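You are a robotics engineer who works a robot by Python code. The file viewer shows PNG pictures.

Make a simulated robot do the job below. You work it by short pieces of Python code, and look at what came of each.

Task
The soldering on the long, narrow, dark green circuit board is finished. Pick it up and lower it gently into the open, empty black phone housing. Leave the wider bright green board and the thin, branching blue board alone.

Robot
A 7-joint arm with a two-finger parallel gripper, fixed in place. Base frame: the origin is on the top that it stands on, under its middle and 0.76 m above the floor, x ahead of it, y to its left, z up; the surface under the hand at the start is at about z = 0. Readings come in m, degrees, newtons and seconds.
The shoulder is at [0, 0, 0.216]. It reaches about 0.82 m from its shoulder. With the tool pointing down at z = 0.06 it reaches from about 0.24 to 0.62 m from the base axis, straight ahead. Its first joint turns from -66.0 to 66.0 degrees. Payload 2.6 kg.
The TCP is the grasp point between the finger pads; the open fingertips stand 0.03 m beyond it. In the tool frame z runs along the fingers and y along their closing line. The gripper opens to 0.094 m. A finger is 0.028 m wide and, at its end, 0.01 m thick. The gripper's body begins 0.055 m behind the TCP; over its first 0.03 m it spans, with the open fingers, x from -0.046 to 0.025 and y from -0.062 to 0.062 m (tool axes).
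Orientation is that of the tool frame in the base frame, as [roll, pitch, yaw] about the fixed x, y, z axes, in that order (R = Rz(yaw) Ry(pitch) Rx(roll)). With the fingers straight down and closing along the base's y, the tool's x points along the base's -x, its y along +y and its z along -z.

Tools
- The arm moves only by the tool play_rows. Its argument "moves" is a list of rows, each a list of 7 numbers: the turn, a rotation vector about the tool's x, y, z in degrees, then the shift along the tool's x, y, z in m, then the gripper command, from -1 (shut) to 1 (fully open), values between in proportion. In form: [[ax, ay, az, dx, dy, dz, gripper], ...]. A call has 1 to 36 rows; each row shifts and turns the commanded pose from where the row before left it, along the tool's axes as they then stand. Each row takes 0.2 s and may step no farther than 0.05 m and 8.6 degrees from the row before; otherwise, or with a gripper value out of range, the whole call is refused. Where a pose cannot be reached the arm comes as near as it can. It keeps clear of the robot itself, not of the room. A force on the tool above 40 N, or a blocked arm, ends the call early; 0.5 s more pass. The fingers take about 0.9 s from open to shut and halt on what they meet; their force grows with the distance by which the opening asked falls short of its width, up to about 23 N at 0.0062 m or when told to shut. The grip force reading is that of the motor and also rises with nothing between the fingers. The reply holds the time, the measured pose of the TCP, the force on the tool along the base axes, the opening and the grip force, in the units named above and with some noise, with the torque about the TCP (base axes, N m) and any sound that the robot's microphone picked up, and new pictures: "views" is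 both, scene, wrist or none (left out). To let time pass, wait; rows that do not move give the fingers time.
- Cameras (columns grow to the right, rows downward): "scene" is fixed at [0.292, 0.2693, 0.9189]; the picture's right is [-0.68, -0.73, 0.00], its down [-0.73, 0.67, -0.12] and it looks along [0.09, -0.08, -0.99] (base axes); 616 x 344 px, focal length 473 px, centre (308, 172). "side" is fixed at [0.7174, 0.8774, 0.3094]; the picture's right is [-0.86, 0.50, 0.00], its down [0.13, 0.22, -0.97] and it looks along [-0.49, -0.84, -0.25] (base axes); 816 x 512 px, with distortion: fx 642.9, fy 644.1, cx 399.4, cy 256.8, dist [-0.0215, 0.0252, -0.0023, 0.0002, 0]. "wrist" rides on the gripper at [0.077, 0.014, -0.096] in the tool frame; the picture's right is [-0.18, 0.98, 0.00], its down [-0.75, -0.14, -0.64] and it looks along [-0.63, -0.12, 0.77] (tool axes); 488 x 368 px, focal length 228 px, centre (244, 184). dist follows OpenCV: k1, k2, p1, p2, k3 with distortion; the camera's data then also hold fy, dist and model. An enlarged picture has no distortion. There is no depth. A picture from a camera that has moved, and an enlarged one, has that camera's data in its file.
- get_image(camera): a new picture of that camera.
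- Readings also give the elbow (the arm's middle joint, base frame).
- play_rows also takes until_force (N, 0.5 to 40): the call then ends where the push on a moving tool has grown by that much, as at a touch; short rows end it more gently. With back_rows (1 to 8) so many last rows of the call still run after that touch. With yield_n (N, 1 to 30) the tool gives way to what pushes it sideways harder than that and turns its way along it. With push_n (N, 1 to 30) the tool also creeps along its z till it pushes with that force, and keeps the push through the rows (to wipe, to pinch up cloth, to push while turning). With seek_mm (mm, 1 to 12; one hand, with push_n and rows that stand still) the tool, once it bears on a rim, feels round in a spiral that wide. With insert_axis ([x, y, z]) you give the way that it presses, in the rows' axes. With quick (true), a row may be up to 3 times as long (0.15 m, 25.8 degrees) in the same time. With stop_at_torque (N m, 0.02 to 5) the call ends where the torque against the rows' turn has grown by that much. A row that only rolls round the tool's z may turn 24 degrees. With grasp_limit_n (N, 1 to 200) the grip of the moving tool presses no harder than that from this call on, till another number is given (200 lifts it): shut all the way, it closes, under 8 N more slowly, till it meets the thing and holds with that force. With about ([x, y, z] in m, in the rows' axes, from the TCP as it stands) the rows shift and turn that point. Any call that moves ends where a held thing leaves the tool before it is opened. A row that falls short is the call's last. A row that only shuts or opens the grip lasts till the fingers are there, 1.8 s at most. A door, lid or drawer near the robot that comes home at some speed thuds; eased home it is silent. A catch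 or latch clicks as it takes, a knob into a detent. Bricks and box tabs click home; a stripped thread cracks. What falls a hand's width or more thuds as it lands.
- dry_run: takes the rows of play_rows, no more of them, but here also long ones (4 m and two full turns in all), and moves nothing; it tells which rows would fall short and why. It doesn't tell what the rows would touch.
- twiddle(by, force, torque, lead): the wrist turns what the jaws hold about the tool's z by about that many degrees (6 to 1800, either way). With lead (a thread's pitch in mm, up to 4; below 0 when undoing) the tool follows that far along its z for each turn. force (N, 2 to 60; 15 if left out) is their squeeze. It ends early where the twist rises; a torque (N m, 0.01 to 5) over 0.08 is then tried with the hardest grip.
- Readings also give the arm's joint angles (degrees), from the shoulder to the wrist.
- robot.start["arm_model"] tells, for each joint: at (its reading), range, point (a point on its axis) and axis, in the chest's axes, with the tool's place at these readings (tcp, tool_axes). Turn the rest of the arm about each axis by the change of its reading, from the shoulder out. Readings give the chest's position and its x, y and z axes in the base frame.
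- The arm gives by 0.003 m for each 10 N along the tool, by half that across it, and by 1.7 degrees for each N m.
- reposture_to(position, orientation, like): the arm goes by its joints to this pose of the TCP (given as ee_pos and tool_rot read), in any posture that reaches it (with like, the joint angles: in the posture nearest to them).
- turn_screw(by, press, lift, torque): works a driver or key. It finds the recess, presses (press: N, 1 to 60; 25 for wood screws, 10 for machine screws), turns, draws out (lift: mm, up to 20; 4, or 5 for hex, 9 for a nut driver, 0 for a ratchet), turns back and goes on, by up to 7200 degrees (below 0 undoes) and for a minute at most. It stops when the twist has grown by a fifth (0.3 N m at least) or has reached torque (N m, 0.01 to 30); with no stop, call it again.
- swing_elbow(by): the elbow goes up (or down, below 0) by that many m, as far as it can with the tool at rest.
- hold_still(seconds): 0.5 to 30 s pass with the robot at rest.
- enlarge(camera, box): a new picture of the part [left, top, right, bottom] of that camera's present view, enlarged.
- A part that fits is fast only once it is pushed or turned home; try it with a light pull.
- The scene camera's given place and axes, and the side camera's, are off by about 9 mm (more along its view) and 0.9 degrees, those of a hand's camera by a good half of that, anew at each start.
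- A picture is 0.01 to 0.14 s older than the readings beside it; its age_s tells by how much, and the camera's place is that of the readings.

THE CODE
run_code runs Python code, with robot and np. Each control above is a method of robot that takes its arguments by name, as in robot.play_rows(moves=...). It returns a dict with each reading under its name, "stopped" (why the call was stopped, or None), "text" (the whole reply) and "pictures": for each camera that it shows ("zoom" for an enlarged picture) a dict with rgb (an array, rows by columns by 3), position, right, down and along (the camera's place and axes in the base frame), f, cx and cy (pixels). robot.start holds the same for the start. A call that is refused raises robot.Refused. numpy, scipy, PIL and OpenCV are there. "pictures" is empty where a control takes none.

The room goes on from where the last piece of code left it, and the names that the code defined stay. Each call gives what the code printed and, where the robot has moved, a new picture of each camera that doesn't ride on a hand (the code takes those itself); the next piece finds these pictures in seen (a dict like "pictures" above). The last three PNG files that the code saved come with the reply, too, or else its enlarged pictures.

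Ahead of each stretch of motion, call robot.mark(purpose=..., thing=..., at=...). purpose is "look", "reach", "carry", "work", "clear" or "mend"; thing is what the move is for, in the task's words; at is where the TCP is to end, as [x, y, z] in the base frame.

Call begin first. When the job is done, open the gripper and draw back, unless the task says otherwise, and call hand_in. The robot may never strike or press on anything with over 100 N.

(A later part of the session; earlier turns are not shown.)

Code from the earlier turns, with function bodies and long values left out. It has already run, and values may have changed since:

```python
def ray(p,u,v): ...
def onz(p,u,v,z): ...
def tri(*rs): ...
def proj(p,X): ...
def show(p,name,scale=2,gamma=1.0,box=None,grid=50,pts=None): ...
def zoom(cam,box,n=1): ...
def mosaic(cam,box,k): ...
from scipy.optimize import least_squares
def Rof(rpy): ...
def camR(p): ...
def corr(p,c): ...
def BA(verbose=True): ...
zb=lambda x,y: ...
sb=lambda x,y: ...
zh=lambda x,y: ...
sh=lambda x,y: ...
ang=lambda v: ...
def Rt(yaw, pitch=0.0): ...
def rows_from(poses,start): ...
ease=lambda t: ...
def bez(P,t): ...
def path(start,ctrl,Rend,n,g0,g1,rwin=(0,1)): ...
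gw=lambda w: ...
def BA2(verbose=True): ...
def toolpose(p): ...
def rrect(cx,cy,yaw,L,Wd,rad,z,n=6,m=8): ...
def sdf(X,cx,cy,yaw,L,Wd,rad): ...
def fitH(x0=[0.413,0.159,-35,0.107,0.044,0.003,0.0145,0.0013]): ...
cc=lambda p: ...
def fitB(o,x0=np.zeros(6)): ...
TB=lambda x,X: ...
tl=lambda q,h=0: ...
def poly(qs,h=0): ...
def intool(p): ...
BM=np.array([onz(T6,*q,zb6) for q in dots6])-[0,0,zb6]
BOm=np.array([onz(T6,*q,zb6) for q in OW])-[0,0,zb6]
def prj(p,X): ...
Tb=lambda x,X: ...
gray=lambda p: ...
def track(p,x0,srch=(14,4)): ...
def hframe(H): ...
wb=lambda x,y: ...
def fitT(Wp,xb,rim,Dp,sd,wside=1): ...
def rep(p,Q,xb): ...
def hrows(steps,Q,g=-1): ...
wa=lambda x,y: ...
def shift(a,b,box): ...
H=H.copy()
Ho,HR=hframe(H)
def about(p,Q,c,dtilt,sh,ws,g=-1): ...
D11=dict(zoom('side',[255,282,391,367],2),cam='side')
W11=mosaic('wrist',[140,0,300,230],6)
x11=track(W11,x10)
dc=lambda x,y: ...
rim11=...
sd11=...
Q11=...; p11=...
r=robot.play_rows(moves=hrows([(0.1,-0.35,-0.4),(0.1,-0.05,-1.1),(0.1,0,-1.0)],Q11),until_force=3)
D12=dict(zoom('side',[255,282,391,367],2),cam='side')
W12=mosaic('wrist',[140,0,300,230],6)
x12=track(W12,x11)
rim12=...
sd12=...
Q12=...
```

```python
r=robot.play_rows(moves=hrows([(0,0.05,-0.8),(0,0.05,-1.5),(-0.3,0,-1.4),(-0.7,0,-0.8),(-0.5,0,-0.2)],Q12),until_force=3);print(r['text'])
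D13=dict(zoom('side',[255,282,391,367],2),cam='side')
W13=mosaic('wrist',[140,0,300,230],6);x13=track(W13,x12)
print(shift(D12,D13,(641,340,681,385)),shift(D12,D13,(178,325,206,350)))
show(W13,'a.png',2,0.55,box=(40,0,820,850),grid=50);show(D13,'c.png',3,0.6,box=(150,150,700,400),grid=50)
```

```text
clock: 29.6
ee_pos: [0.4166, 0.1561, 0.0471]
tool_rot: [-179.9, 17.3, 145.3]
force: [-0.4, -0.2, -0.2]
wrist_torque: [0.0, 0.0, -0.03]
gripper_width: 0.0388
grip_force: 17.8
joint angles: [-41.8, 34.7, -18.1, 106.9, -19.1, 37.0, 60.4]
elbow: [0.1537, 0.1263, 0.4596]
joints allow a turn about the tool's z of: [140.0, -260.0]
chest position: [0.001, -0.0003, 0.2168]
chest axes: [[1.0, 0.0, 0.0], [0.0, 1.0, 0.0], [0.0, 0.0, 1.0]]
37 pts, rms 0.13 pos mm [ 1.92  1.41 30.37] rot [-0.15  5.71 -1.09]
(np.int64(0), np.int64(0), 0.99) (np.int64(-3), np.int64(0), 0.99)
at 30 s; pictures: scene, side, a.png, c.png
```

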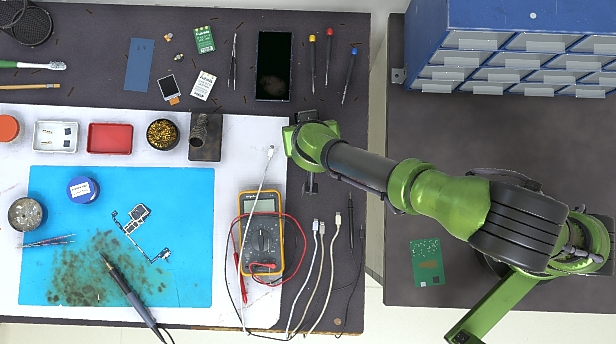

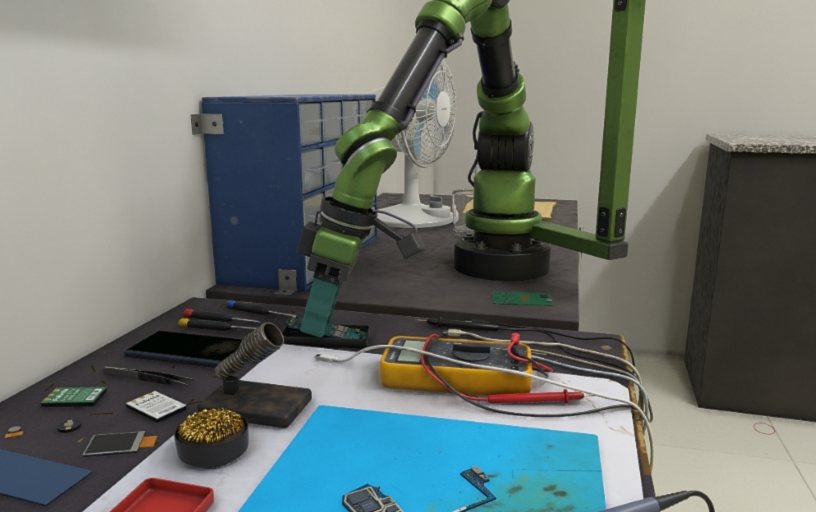

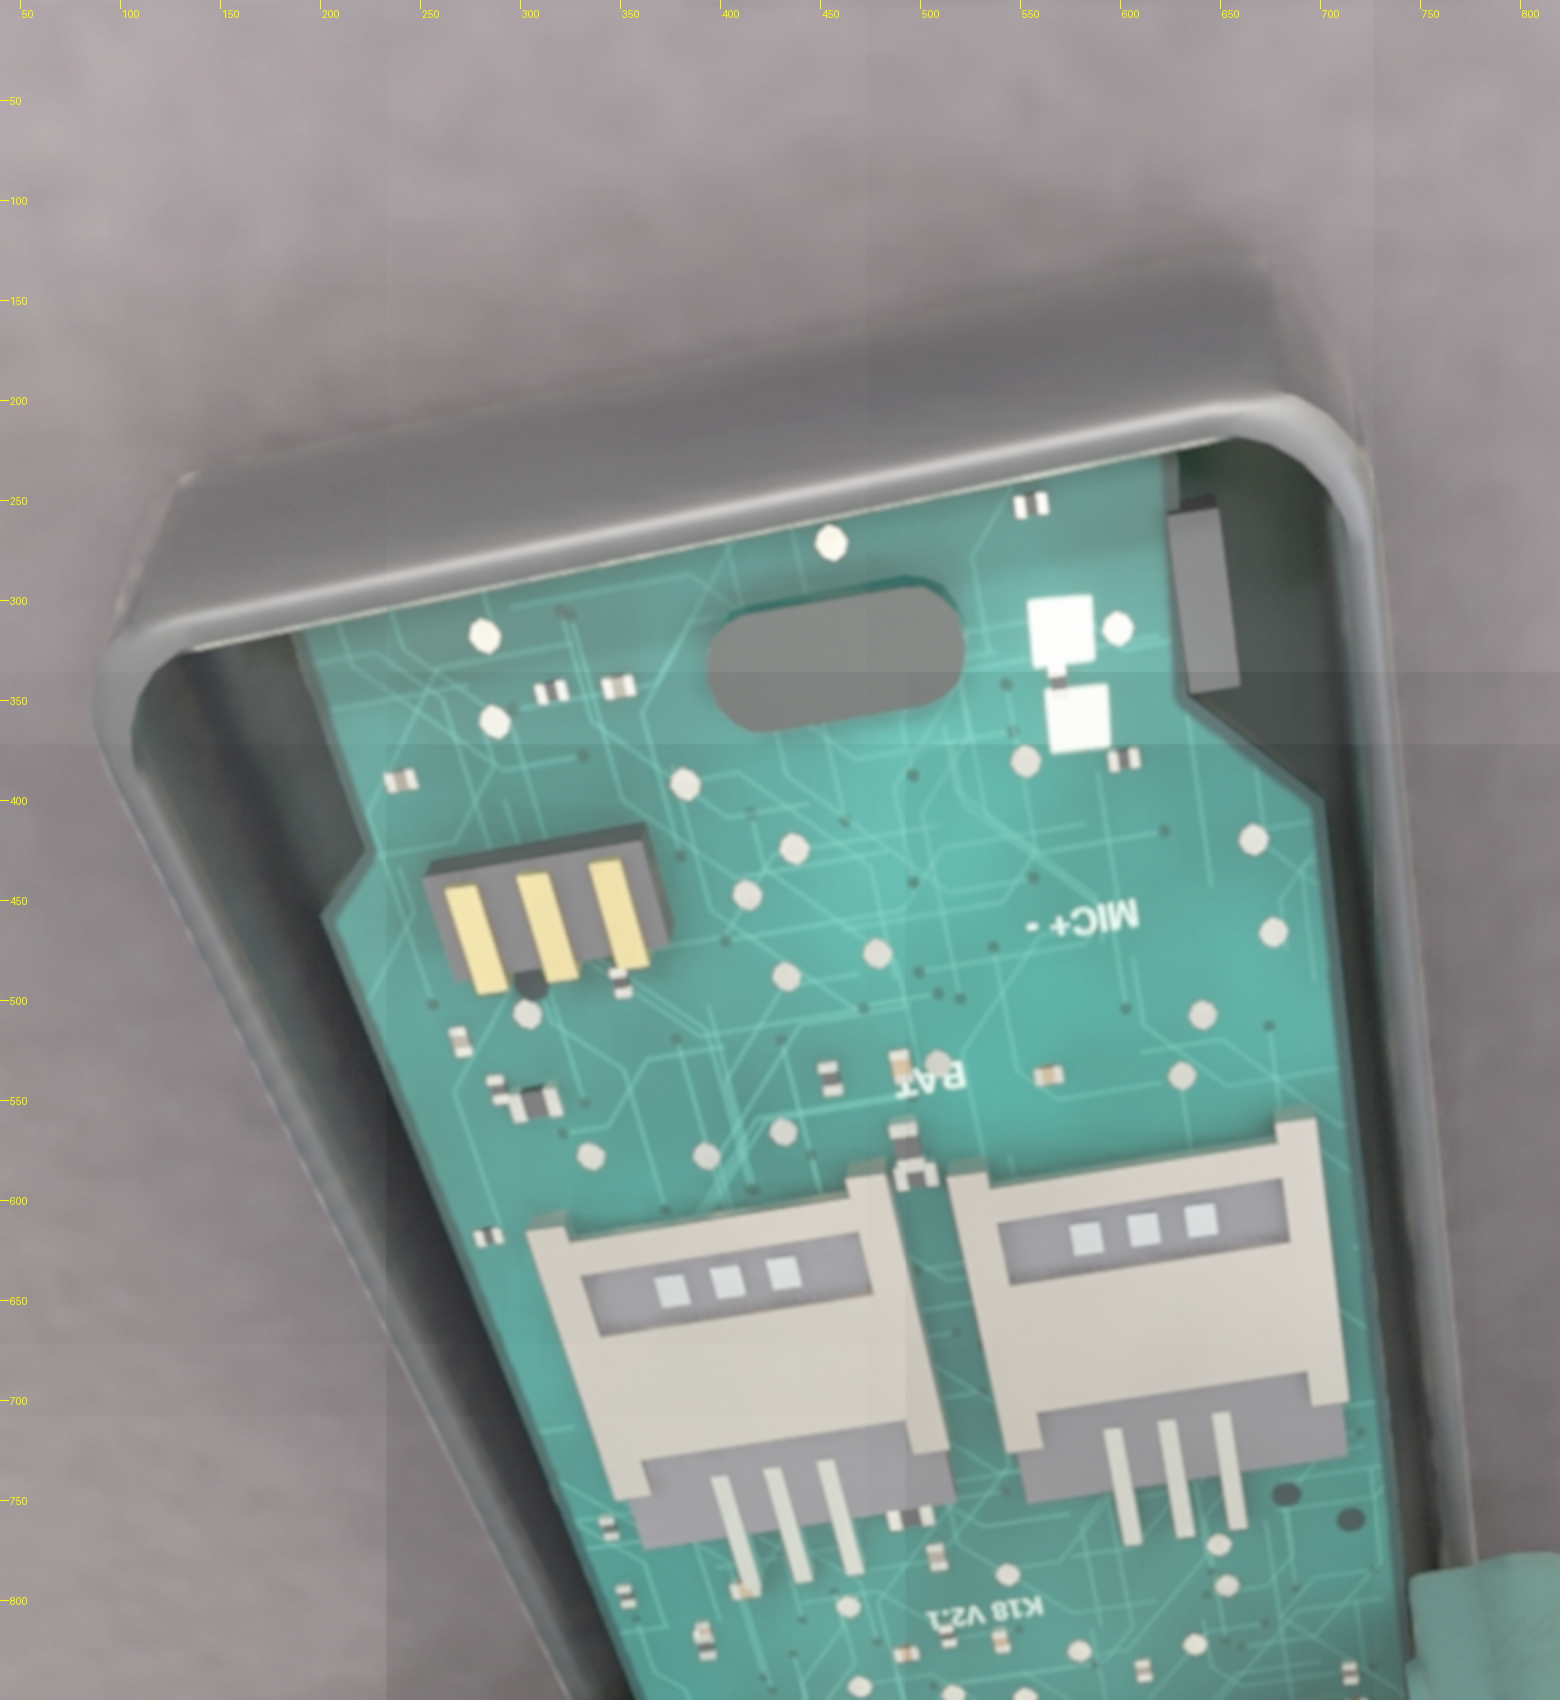

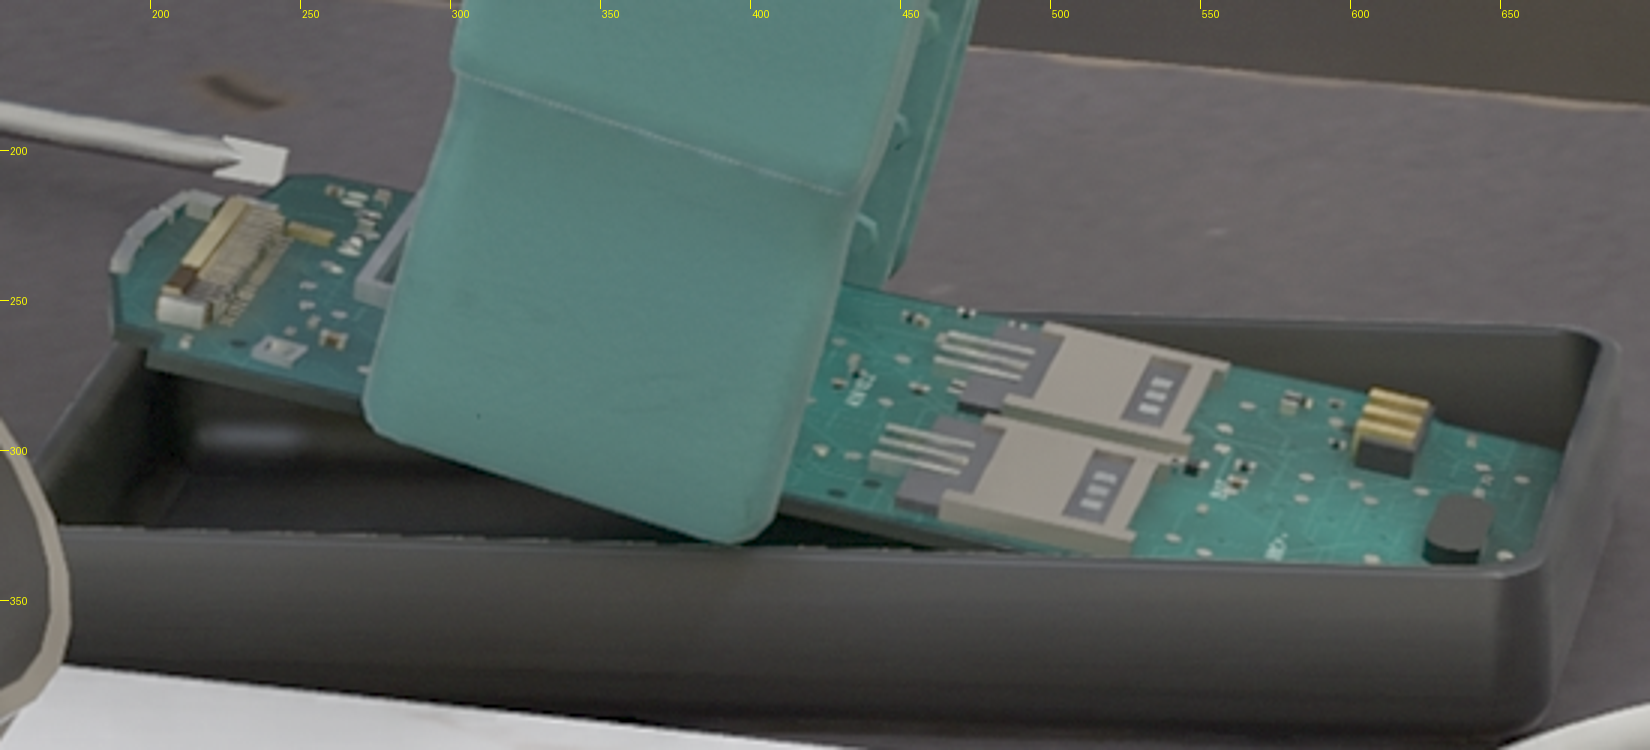

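```python
rim13=[(wa(*q),0) for q in [(205,650),(700,543),(1215,440),(134,770),(260,1030),(1346,560),(1370,850),(1422,1400),(147,686),(1305,470),(510,1540)]]+[(wa(*q),1) for q in [(99,760),(384,1323),(570,1695),(1378,590),(1478,1550)]]
sd13=[(BM[0],dc(1521,480)),(BM[2],dc(1505,555)),(BM[17],dc(872,484)),(BM[18],dc(836,493)),(BOm[11],dc(149,352))]
for w in(0,2):
    p13,Q13,c13=fitT(W13,x13,rim13,D13,sd13,w);rep(p13,Q13,x13)
```

```text
[ 0.5  1.2  0.2  1.   1.6  1.9  0.1 -2.3 -1.4 -1.1  2.1 -0.8 -1.7 -1.5
 -0.5  1.5  0.   0.   0.   0.   0.   0.   0.   0.   0.   0.  -0.1  0.4
 -0.2 -0.  -0.1 -0.7]
[-0.4027  1.1734 -0.6427] [-0.0085 -0.0204 -0.3629]
[[-51.2, -17.4, -8.8], [-50.7, 17.3, -8.7], [-39.4, -20.4, -6.4], [-36.7, 21.0, -5.8], [39.8, -18.6, 9.8], [43.5, 19.0, 10.7], [50.1, -0.3, 12.0], [50.1, 6.9, 12.0]]
finger [[0.3, 22.8, 1.0], [0.2, -22.2, 1.0]] rpy [  0.0258 -17.3036  -0.0593]
[-0.8 -0.3 -1.6  2.4  2.9  3.1  1.4 -1.  -1.8 -1.2  3.4  0.5 -0.4 -0.3
  0.8  3.   1.6  3.3  1.2  2.9  0.8  1.1  1.3  1.2  1.6 -0.4 -0.2  0.4
  0.1  1.2 -0.6 -0.7]
[-0.5427  1.2738  0.2892] [ 0.241  -0.1208 -0.3388]
[[-51.4, -17.2, -7.9], [-51.0, 17.5, -7.6], [-39.6, -20.2, -5.5], [-36.9, 21.2, -4.7], [39.6, -18.5, 10.6], [43.3, 19.1, 11.6], [49.9, -0.1, 12.9], [49.9, 7.1, 12.9]]
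finger [[0.1, 23.0, 2.0], [0.0, -22.0, 1.8]] rpy [  0.3003 -17.2435  -0.1166]
at 30 s; pictures: none, as the robot has not moved
```

```python
c=p13+Q13@[0.0135,0,0.03]
rows,e=about(p13,Q13,c,-0.9,[-0.8,-0.3,-1.3],[0.3,0.3,0.25,0.15])
robot.mark(purpose='carry',thing='long, narrow, dark green circuit board',at=[float(v) for v in e])
r=robot.play_rows(moves=rows,until_force=2);print(r['text'])
D14=dict(zoom('side',[255,282,391,367],2),cam='side')
W14=mosaic('wrist',[140,0,300,230],6);x14=track(W14,x13)
print(shift(D13,D14,(641,340,681,385)))
show(W14,'a.png',2,0.55,box=(40,0,820,850),grid=50);show(D14,'c.png',3,0.6,box=(150,150,700,400),grid=50)
```

```text
clock: 30.8
ee_pos: [0.414, 0.1556, 0.0466]
tool_rot: [-179.8, 18.3, 145.5]
force: [0.2, 0.1, -0.6]
wrist_torque: [0.0, 0.01, 0.0]
gripper_width: 0.0388
grip_force: 18.0
joint angles: [-43.3, 34.8, -19.2, 107.6, -19.9, 36.1, 62.2]
elbow: [0.1499, 0.1294, 0.4572]
joints allow a turn about the tool's z of: [140.0, -260.0]
chest position: [0.001, -0.0003, 0.2168]
chest axes: [[1.0, 0.0, 0.0], [0.0, 1.0, 0.0], [0.0, 0.0, 1.0]]
37 pts, rms 0.15 pos mm [ 2.    1.42 30.73] rot [-0.16  7.57 -1.11]
(np.int64(6), np.int64(-1), 0.98)
at 31 s; pictures: scene, side, a.png, c.png
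```

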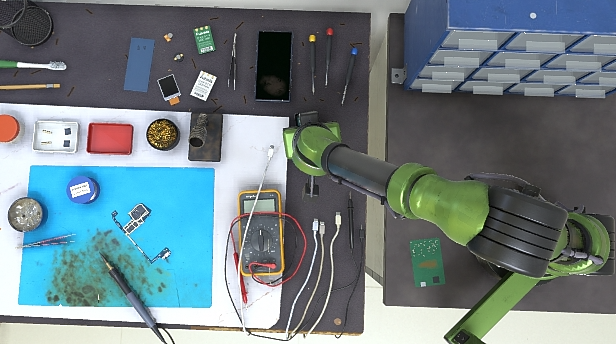

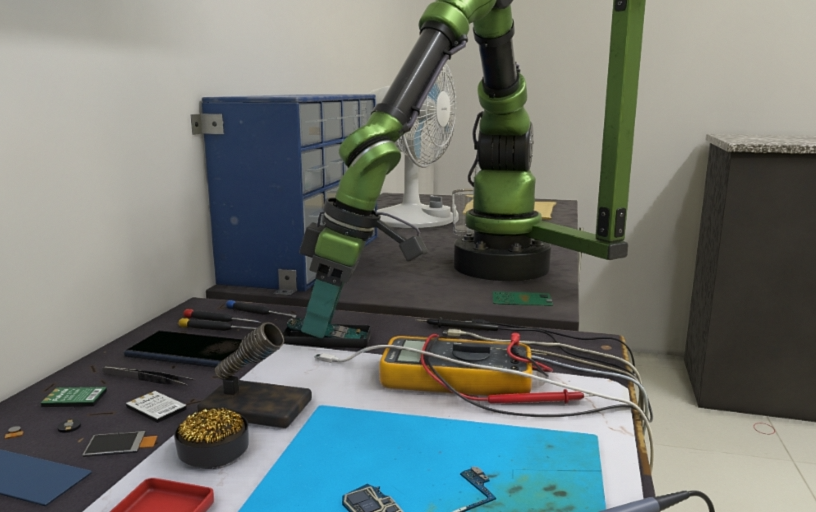

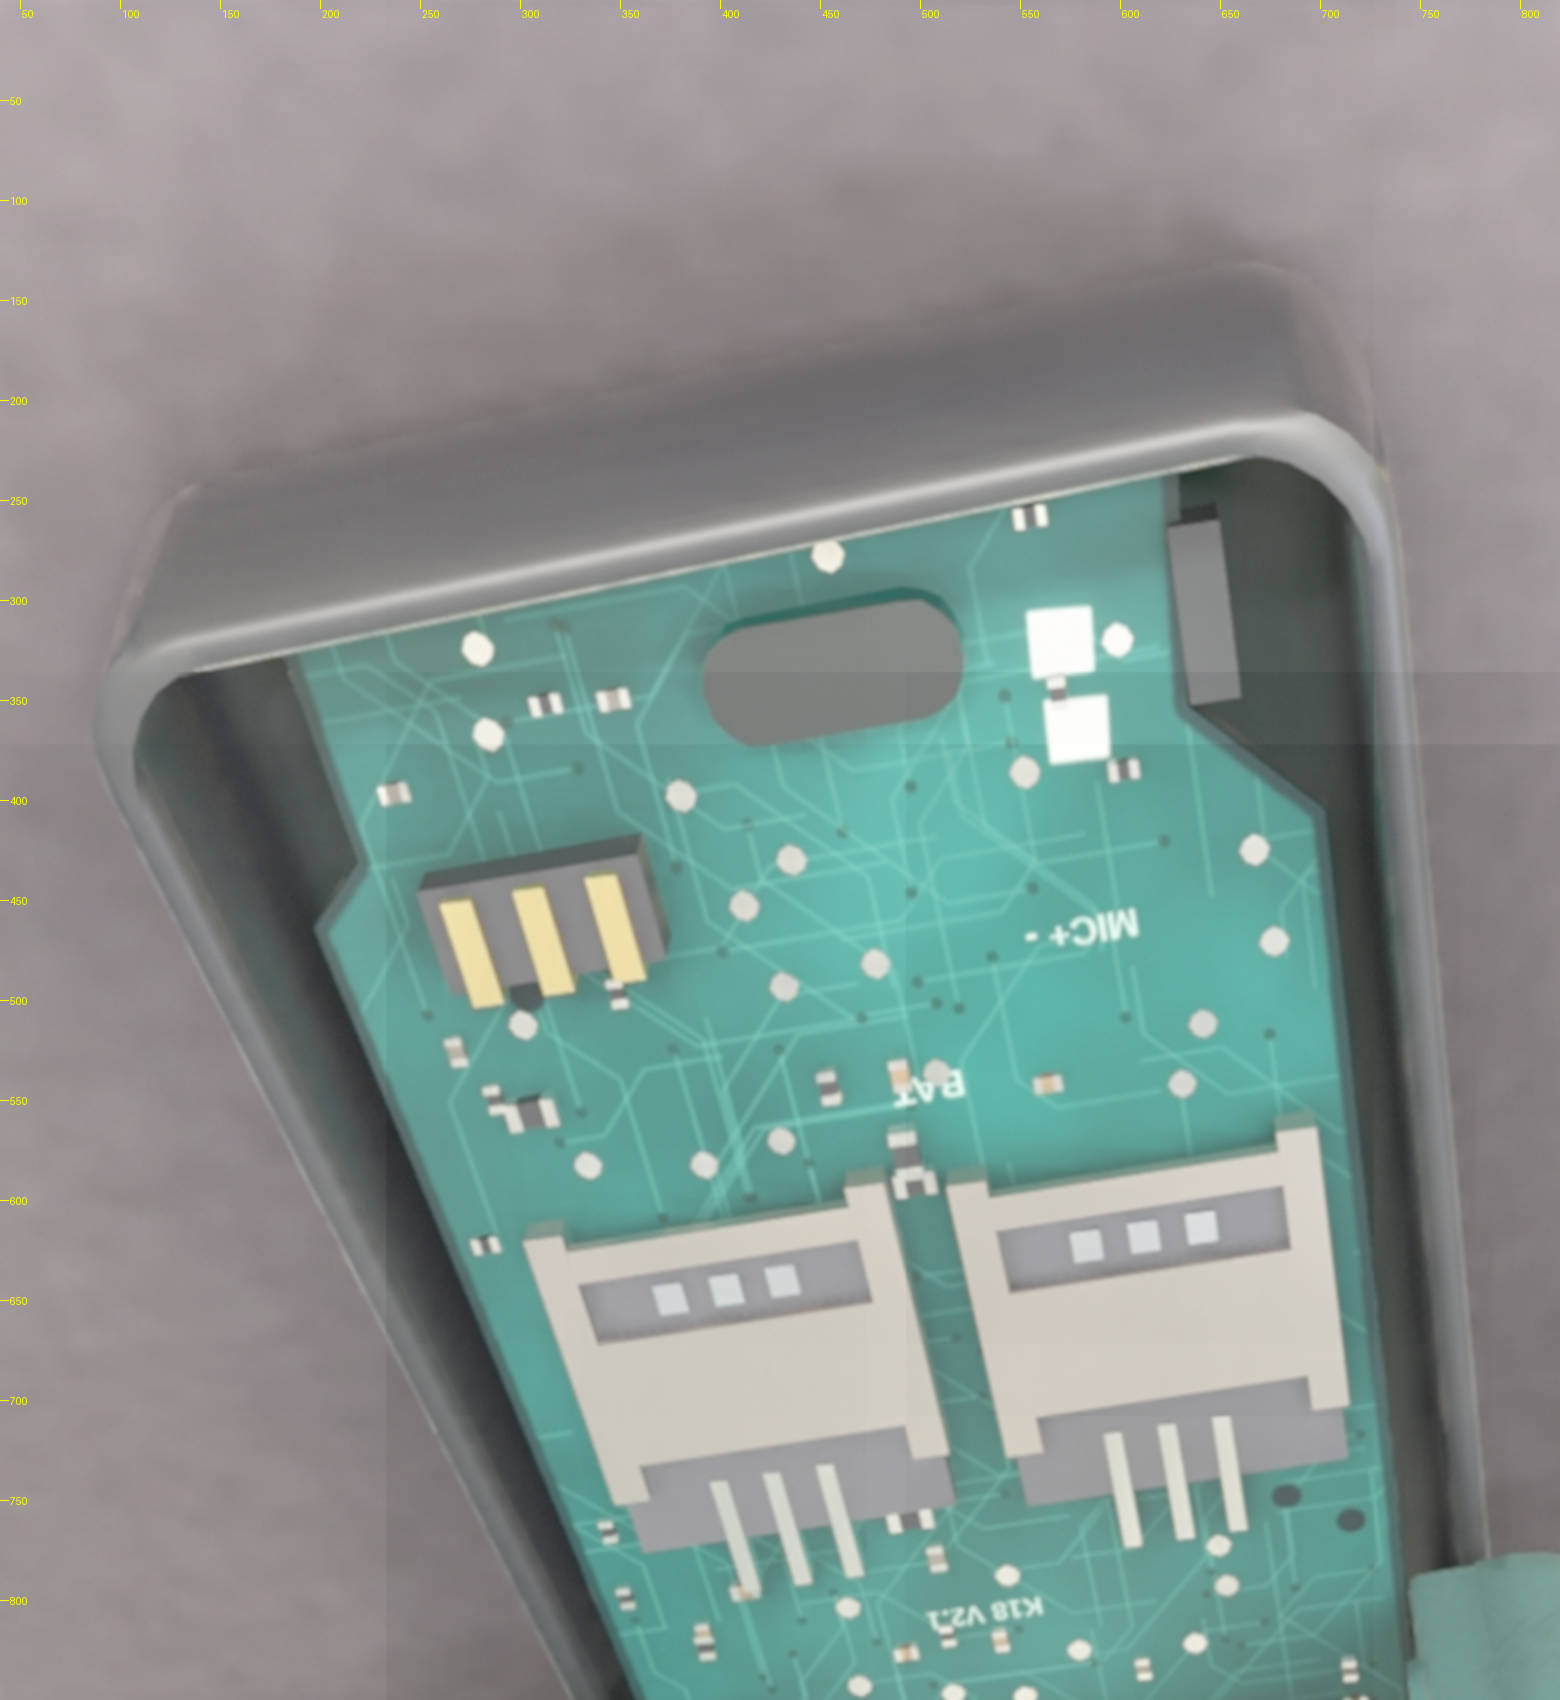

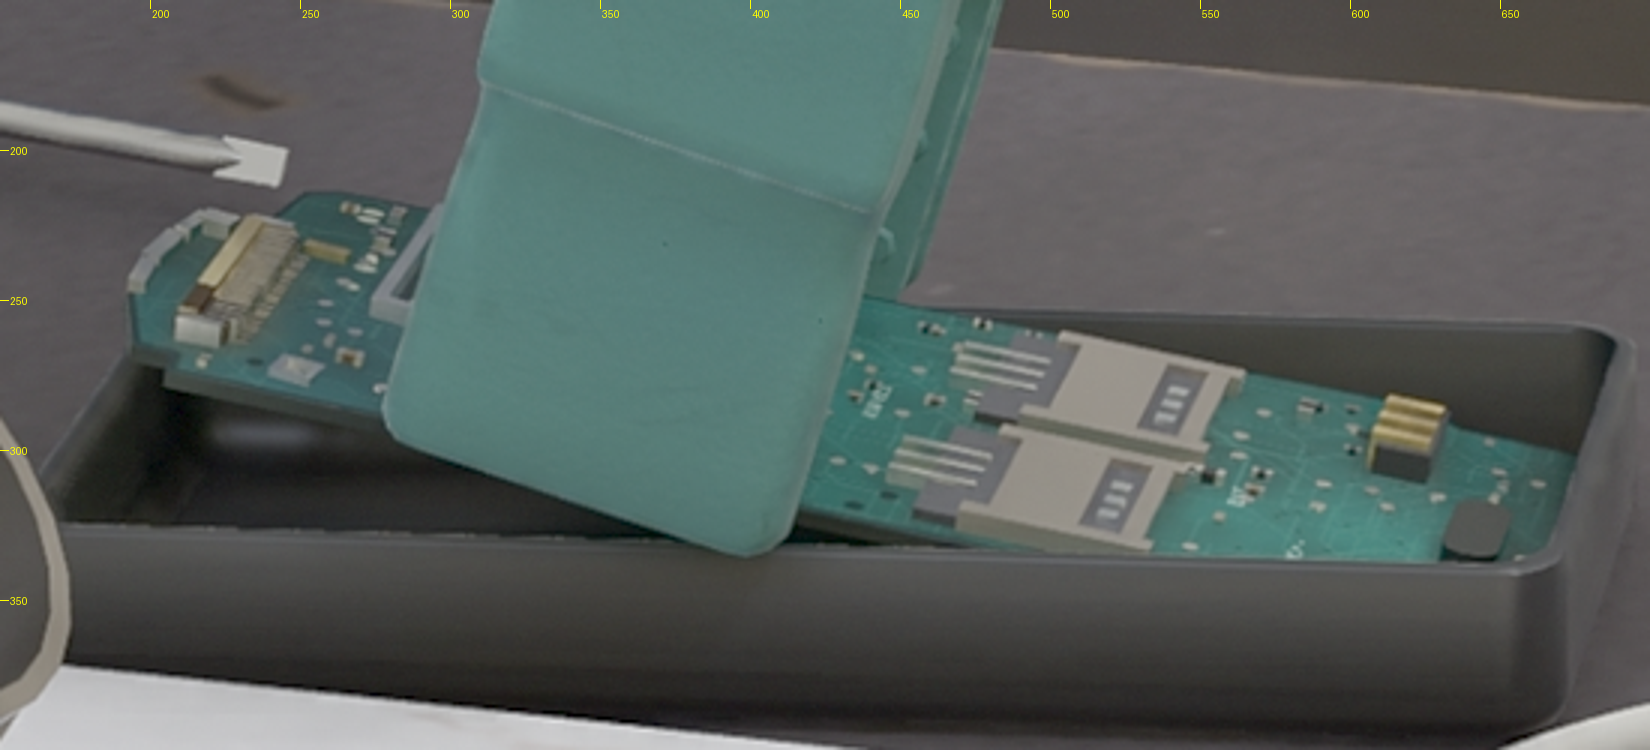

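```python
H[:2]+=(HR@[-0.0012,-0.0003,0])[:2];Ho,HR=hframe(H)
rim14=[(wa(*q),0) for q in [(210,671),(700,568),(1230,459),(135,790),(255,1040),(1365,580),(1387,850),(1436,1400),(148,710),(1322,490),(510,1550)]]+[(wa(*q),1) for q in [(99,780),(384,1330),(571,1695),(1397,610),(1492,1550)]]
sd14=[(BM[0],dc(1538,484)),(BM[17],dc(888,495)),(BM[18],dc(853,505)),(BOm[11],dc(165,369))]
for w in(0,2):
    p14,Q14,c14=fitT(W14,x14,rim14,D14,sd14,w);rep(p14,Q14,x14)
Bw=p14+Tb(x14,BOm)@Q14.T
show(D14,'c.png',3,0.6,box=(130,150,720,400),grid=50,pts=prj(cc(D14),np.r_[rrect(*H[:7]),Bw]))
```

```text
[ 0.8  1.   0.7  0.4  2.1  1.7  0.3 -2.1 -1.7 -1.4  3.3 -1.2 -2.  -1.7
 -0.8  1.8  0.   0.   0.   0.   0.   0.   0.   0.   0.3  0.6 -0.5  0.2
  0.1 -0.9]
[ 0.851   1.6633 -1.3998] [ 0.0469  0.0176 -0.436 ]
[[-51.0, -18.0, -9.5], [-50.6, 16.7, -9.4], [-39.2, -20.9, -7.2], [-36.5, 20.4, -6.8], [40.2, -19.2, 8.0], [43.9, 18.4, 8.6], [50.6, -0.8, 9.9], [50.5, 6.4, 9.9]]
finger [[0.6, 22.2, -0.5], [0.6, -22.8, -0.4]] rpy [ -0.1826 -18.3984  -0.0498]
[-0.2 -0.2 -0.7  1.6  3.3  2.9  1.6 -0.8 -2.  -1.5  4.7 -0.1 -0.6 -0.1
  0.5  3.3  1.2  4.2  0.9  1.8  1.1  1.6  1.7  0.3  0.2  0.6 -0.1  0.9
 -1.6 -0.8]
[ 0.5512  1.8525 -0.3237] [ 0.1804 -0.3293 -0.4053]
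[[-51.2, -17.8, -8.7], [-50.8, 16.9, -8.5], [-39.4, -20.8, -6.4], [-36.7, 20.6, -5.7], [39.9, -19.0, 9.1], [43.7, 18.6, 9.9], [50.3, -0.7, 11.2], [50.2, 6.5, 11.2]]
finger [[0.4, 22.4, 0.7], [0.3, -22.6, 0.6]] rpy [  0.1418 -18.6072  -0.1222]
at 31 s; pictures: c.png
```

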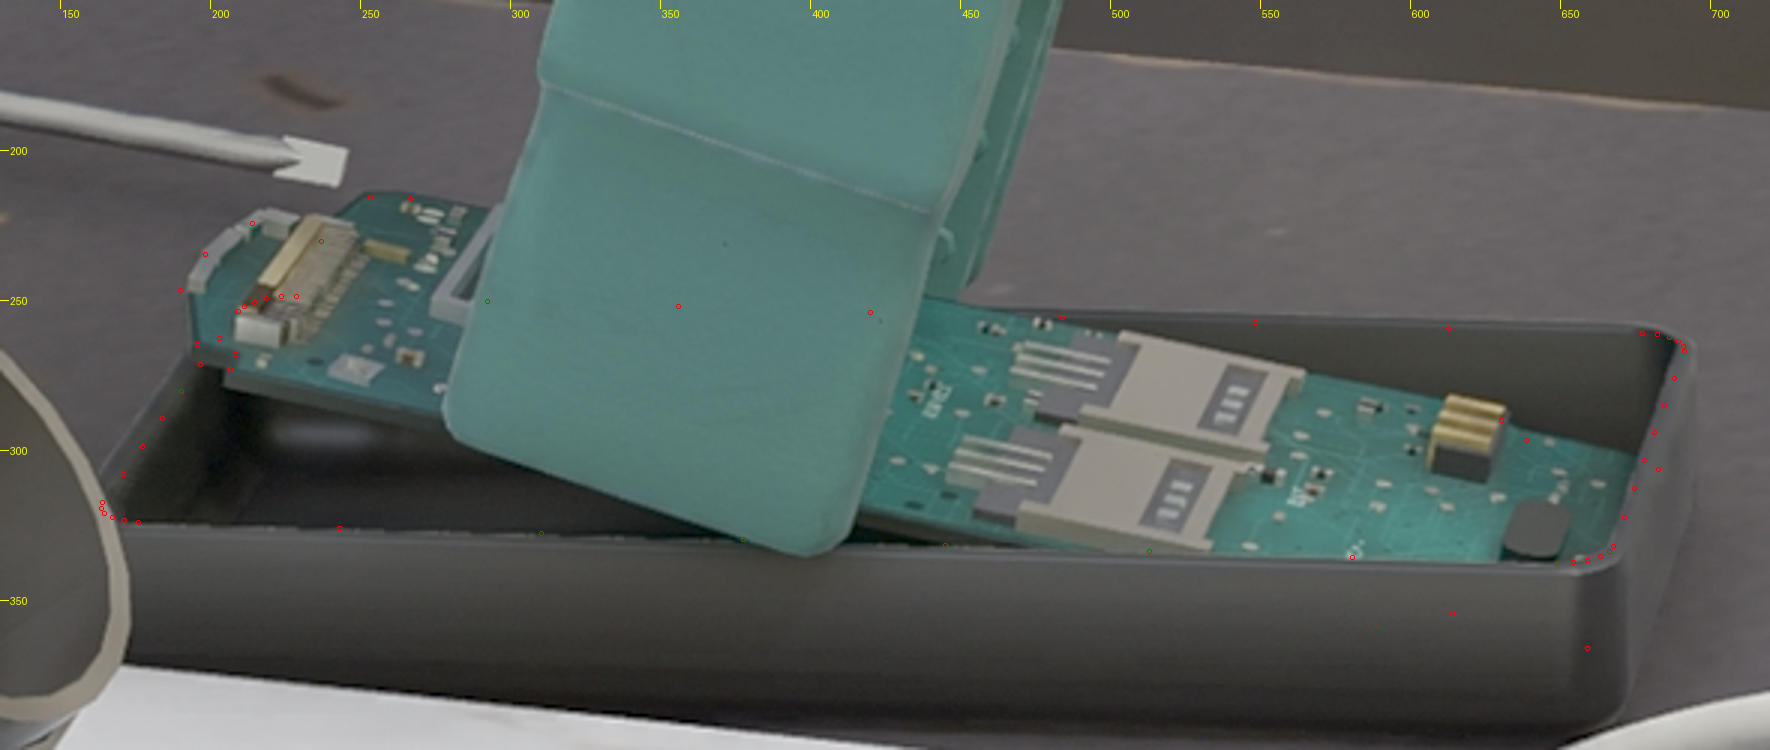

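```python
robot.mark(purpose='clear',thing='long, narrow, dark green circuit board',at=[float(v) for v in p14])
r=robot.play_rows(moves=[[0,0,0,0,0,0,gw(0.046)]]);print(r['text'])
D15=dict(zoom('side',[255,282,391,367],2),cam='side')
W15=mosaic('wrist',[140,0,300,230],6)
print(shift(D14,D15,(647,340,687,385)))
show(W15,'a.png',1.5,0.55,box=(40,100,900,1250),grid=50);show(D15,'c.png',3,0.6,box=(150,150,720,400),grid=50)
```

```text
clock: 31.8
ee_pos: [0.414, 0.1556, 0.0466]
tool_rot: [-179.9, 18.3, 145.5]
force: [-0.5, -0.5, 1.1]
mean force: [-0.02, 0.13, -0.55]
wrist_torque: [-0.01, -0.04, 0.03]
gripper_width: 0.046
grip_force: 0.0
joint angles: [-43.3, 34.8, -19.2, 107.6, -19.9, 36.1, 62.2]
elbow: [0.1499, 0.1294, 0.4572]
joints allow a turn about the tool's z of: [140.0, -260.0]
chest position: [0.001, -0.0003, 0.2168]
chest axes: [[1.0, 0.0, 0.0], [0.0, 1.0, 0.0], [0.0, 0.0, 1.0]]
(np.int64(0), np.int64(0), 0.99)
at 32 s; pictures: scene, side, a.png, c.png
```

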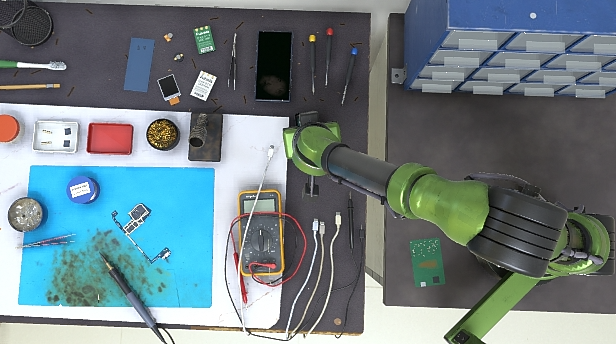

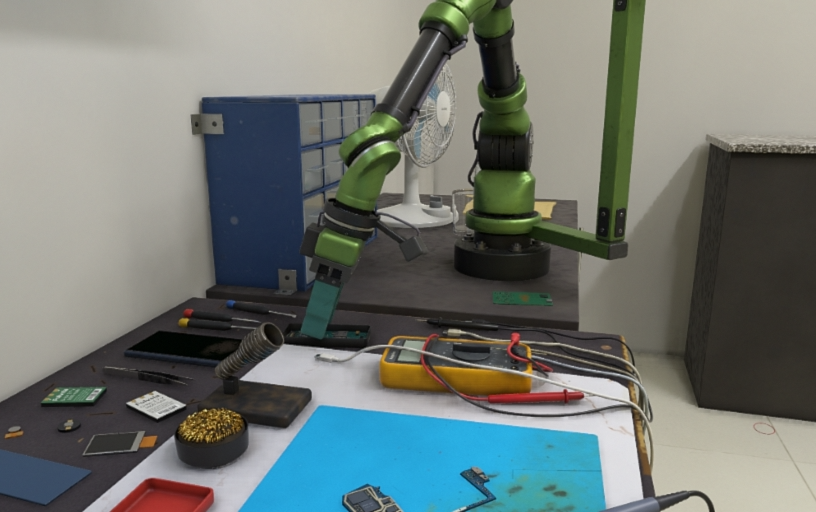

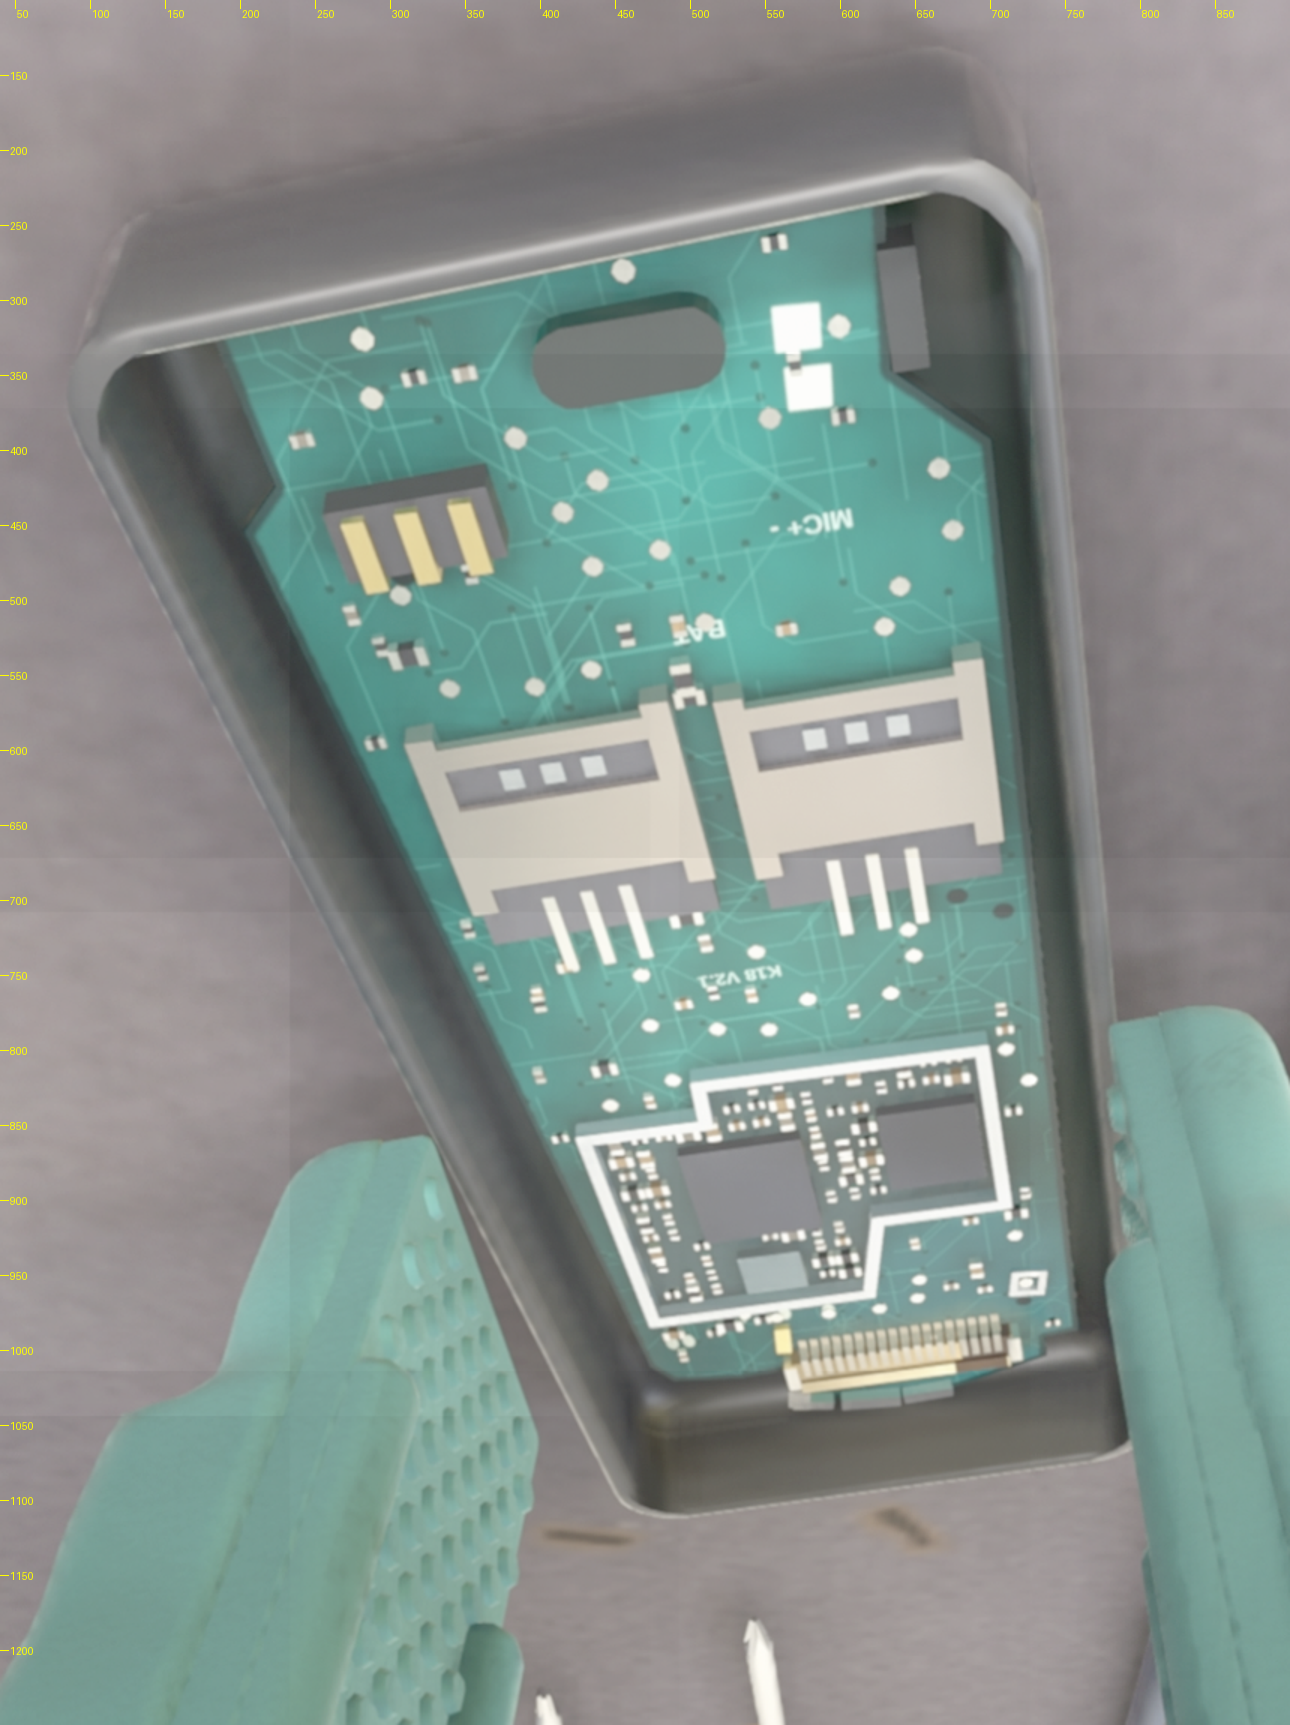

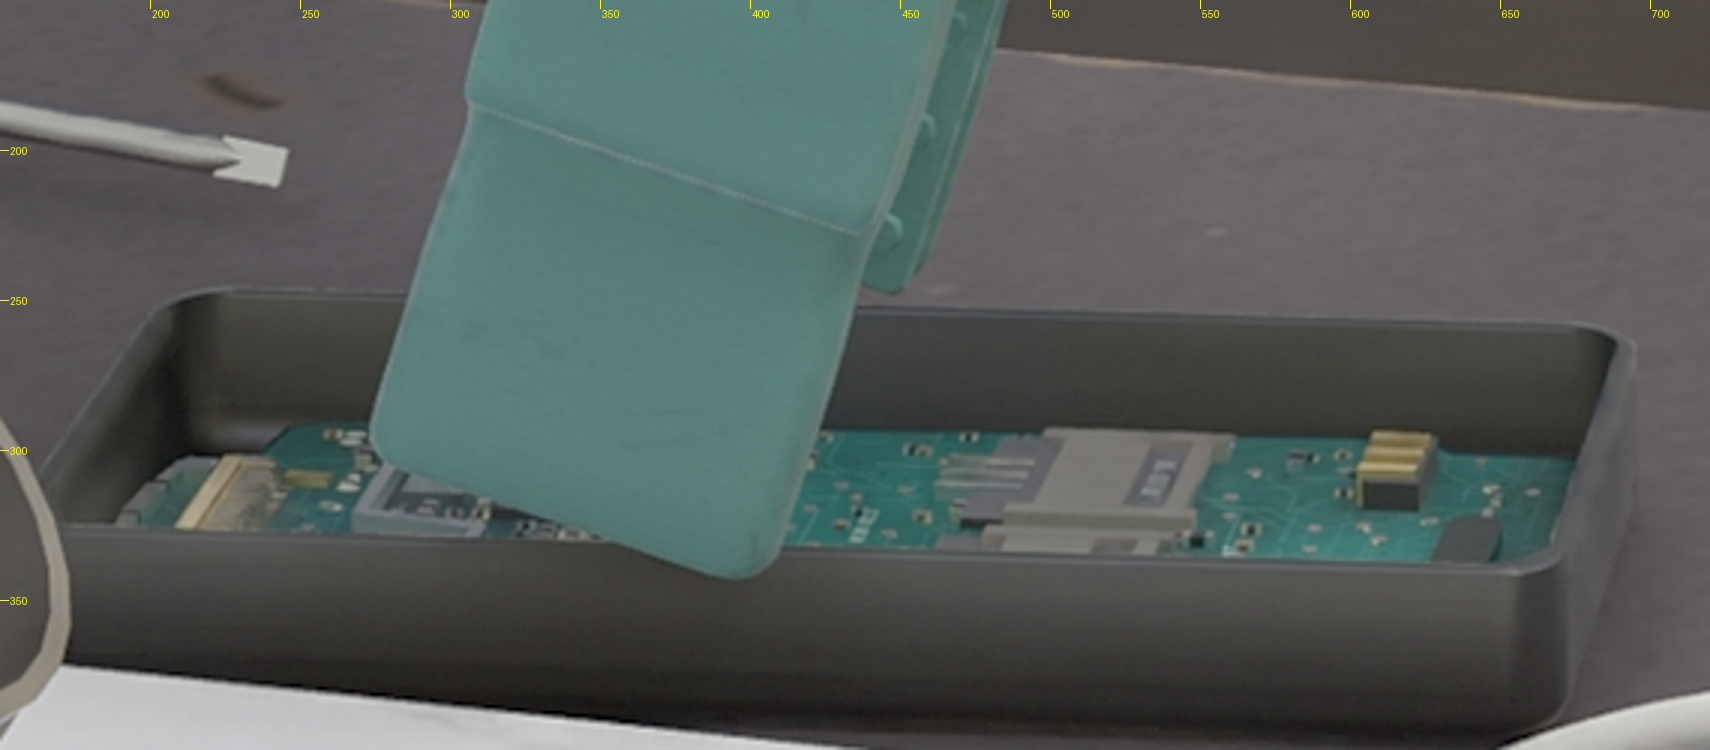

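```python
t=intool(W15);idx=[0,10,17,32,25];qs=np.array([(362,339),(939,468),(957,896),(1015,1235),(650,1025)])/1.5+[40,100]
s=least_squares(lambda y:(prj(t,Tb(y,BM[idx]))-qs).ravel(),x14,x_scale=[1e-3]*3+[1e-2]*3)
x15=track(W15,s.x);rep(p14,Q14,x15)
zs=((p14+Tb(x15,BOm)@Q14.T)-Ho)[:,2];print(zs.min(),zs.max())
if zs.max()<-0.006:
    end=np.array([0.385,0.19,0.19])
    pp=path((p14,Q14),[p14+[0,0,0.07],end],Rt(-30),9,gw(0.046),1,rwin=(0.15,1))
    robot.mark(purpose='clear',thing='long, narrow, dark green circuit board',at=end.tolist())
    r=robot.play_rows(moves=rows_from(pp,(p14,Q14)));print(r['text'])
    show(zoom('side',[255,282,391,367]),'a.png',1.5,0.6)
    show(zoom('wrist',[160,80,323,203]),'b.png',2,0.7)
```

```text
37 pts, rms 0.31 pos mm [ 4.28  1.48 42.36] rot [-0.37 18.27 -1.13]
[[-50.8, -17.8, -8.6], [-50.4, 16.9, -8.4], [-38.8, -20.7, -8.6], [-36.1, 20.6, -8.3], [42.0, -18.9, -8.1], [45.8, 18.7, -7.8], [52.6, -0.6, -7.9], [52.5, 6.6, -7.9]]
finger [[0.4, 22.4, 0.7], [0.3, -22.6, 0.6]] rpy [  0.1418 -18.6072  -0.1222]
-0.008610906507309394 -0.007847958932525777
clock: 34.0
ee_pos: [0.3845, 0.1903, 0.1916]
tool_rot: [180.0, 0.0, 150.3]
force: [-0.1, -0.5, 0.2]
wrist_torque: [0.04, 0.02, 0.03]
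gripper_width: 0.0942
grip_force: 0.0
joint angles: [-34.8, 21.1, -10.8, 93.9, -17.5, 77.1, 30.9]
elbow: [0.1149, 0.0749, 0.4965]
joints allow a turn about the tool's z of: [150.0, -220.0]
chest position: [0.001, -0.0003, 0.2168]
chest axes: [[1.0, 0.0, 0.0], [0.0, 1.0, 0.0], [0.0, 0.0, 1.0]]
at 34 s; pictures: scene, side, a.png, b.png
```

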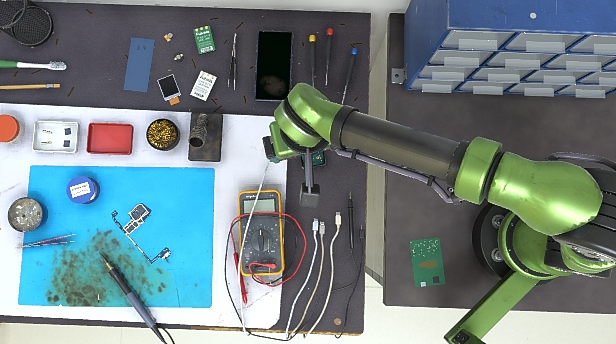

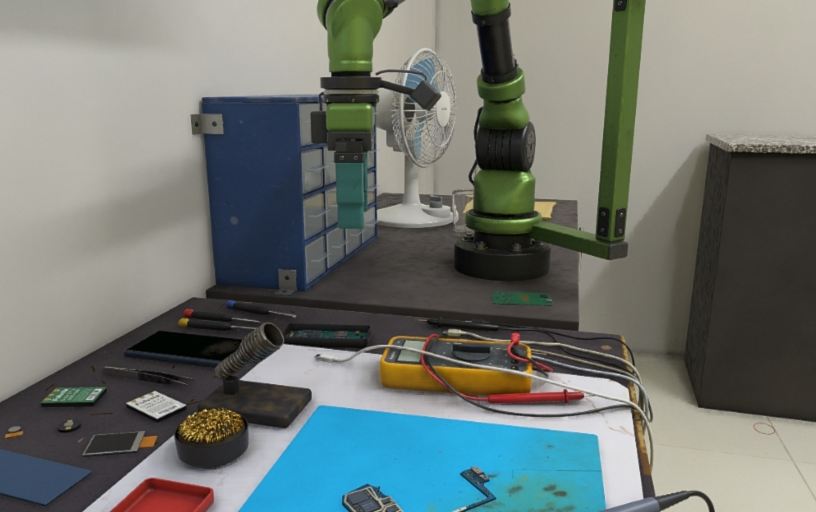

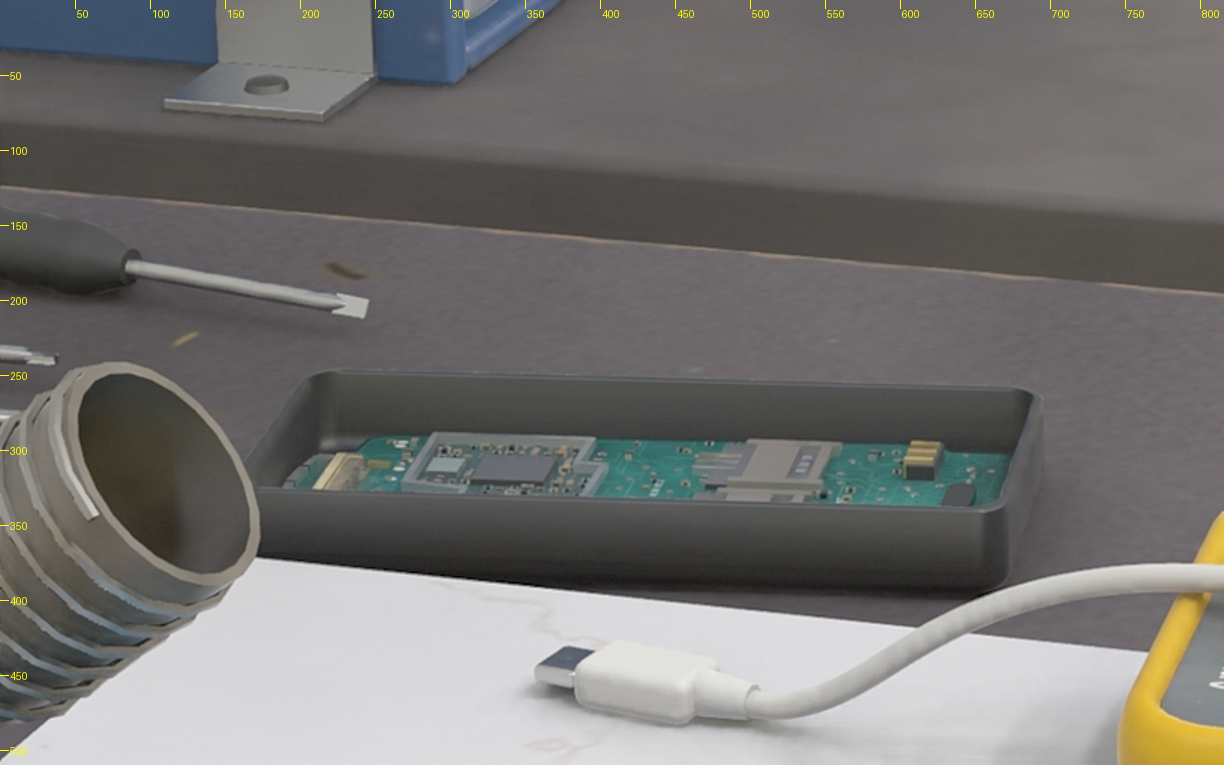

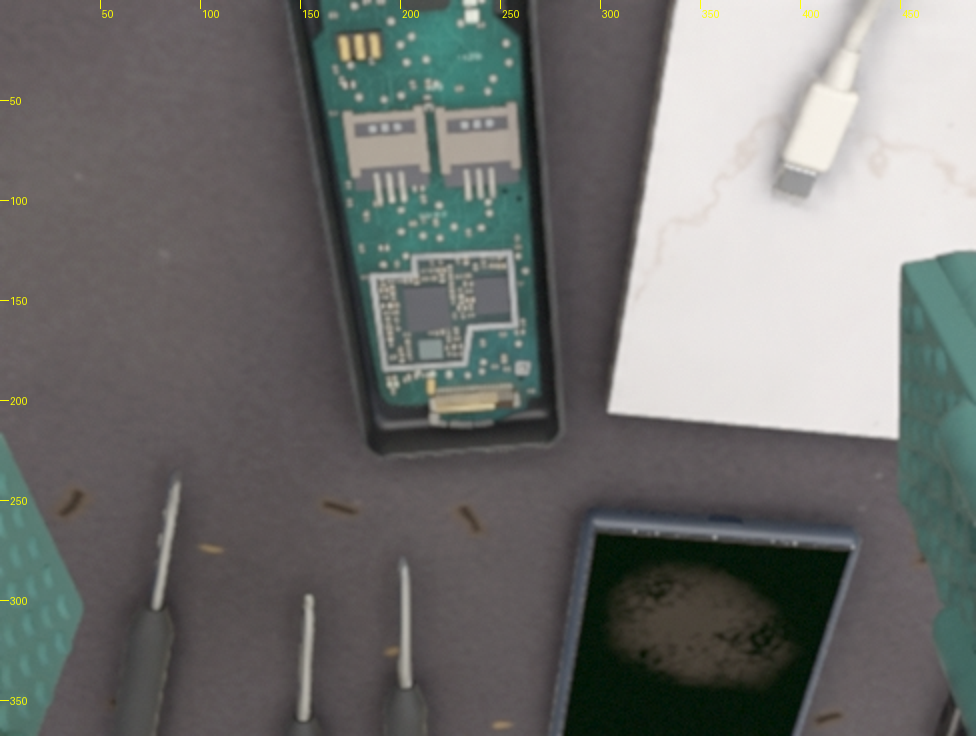

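Request:
hand_in()

```text
Handed in.
```

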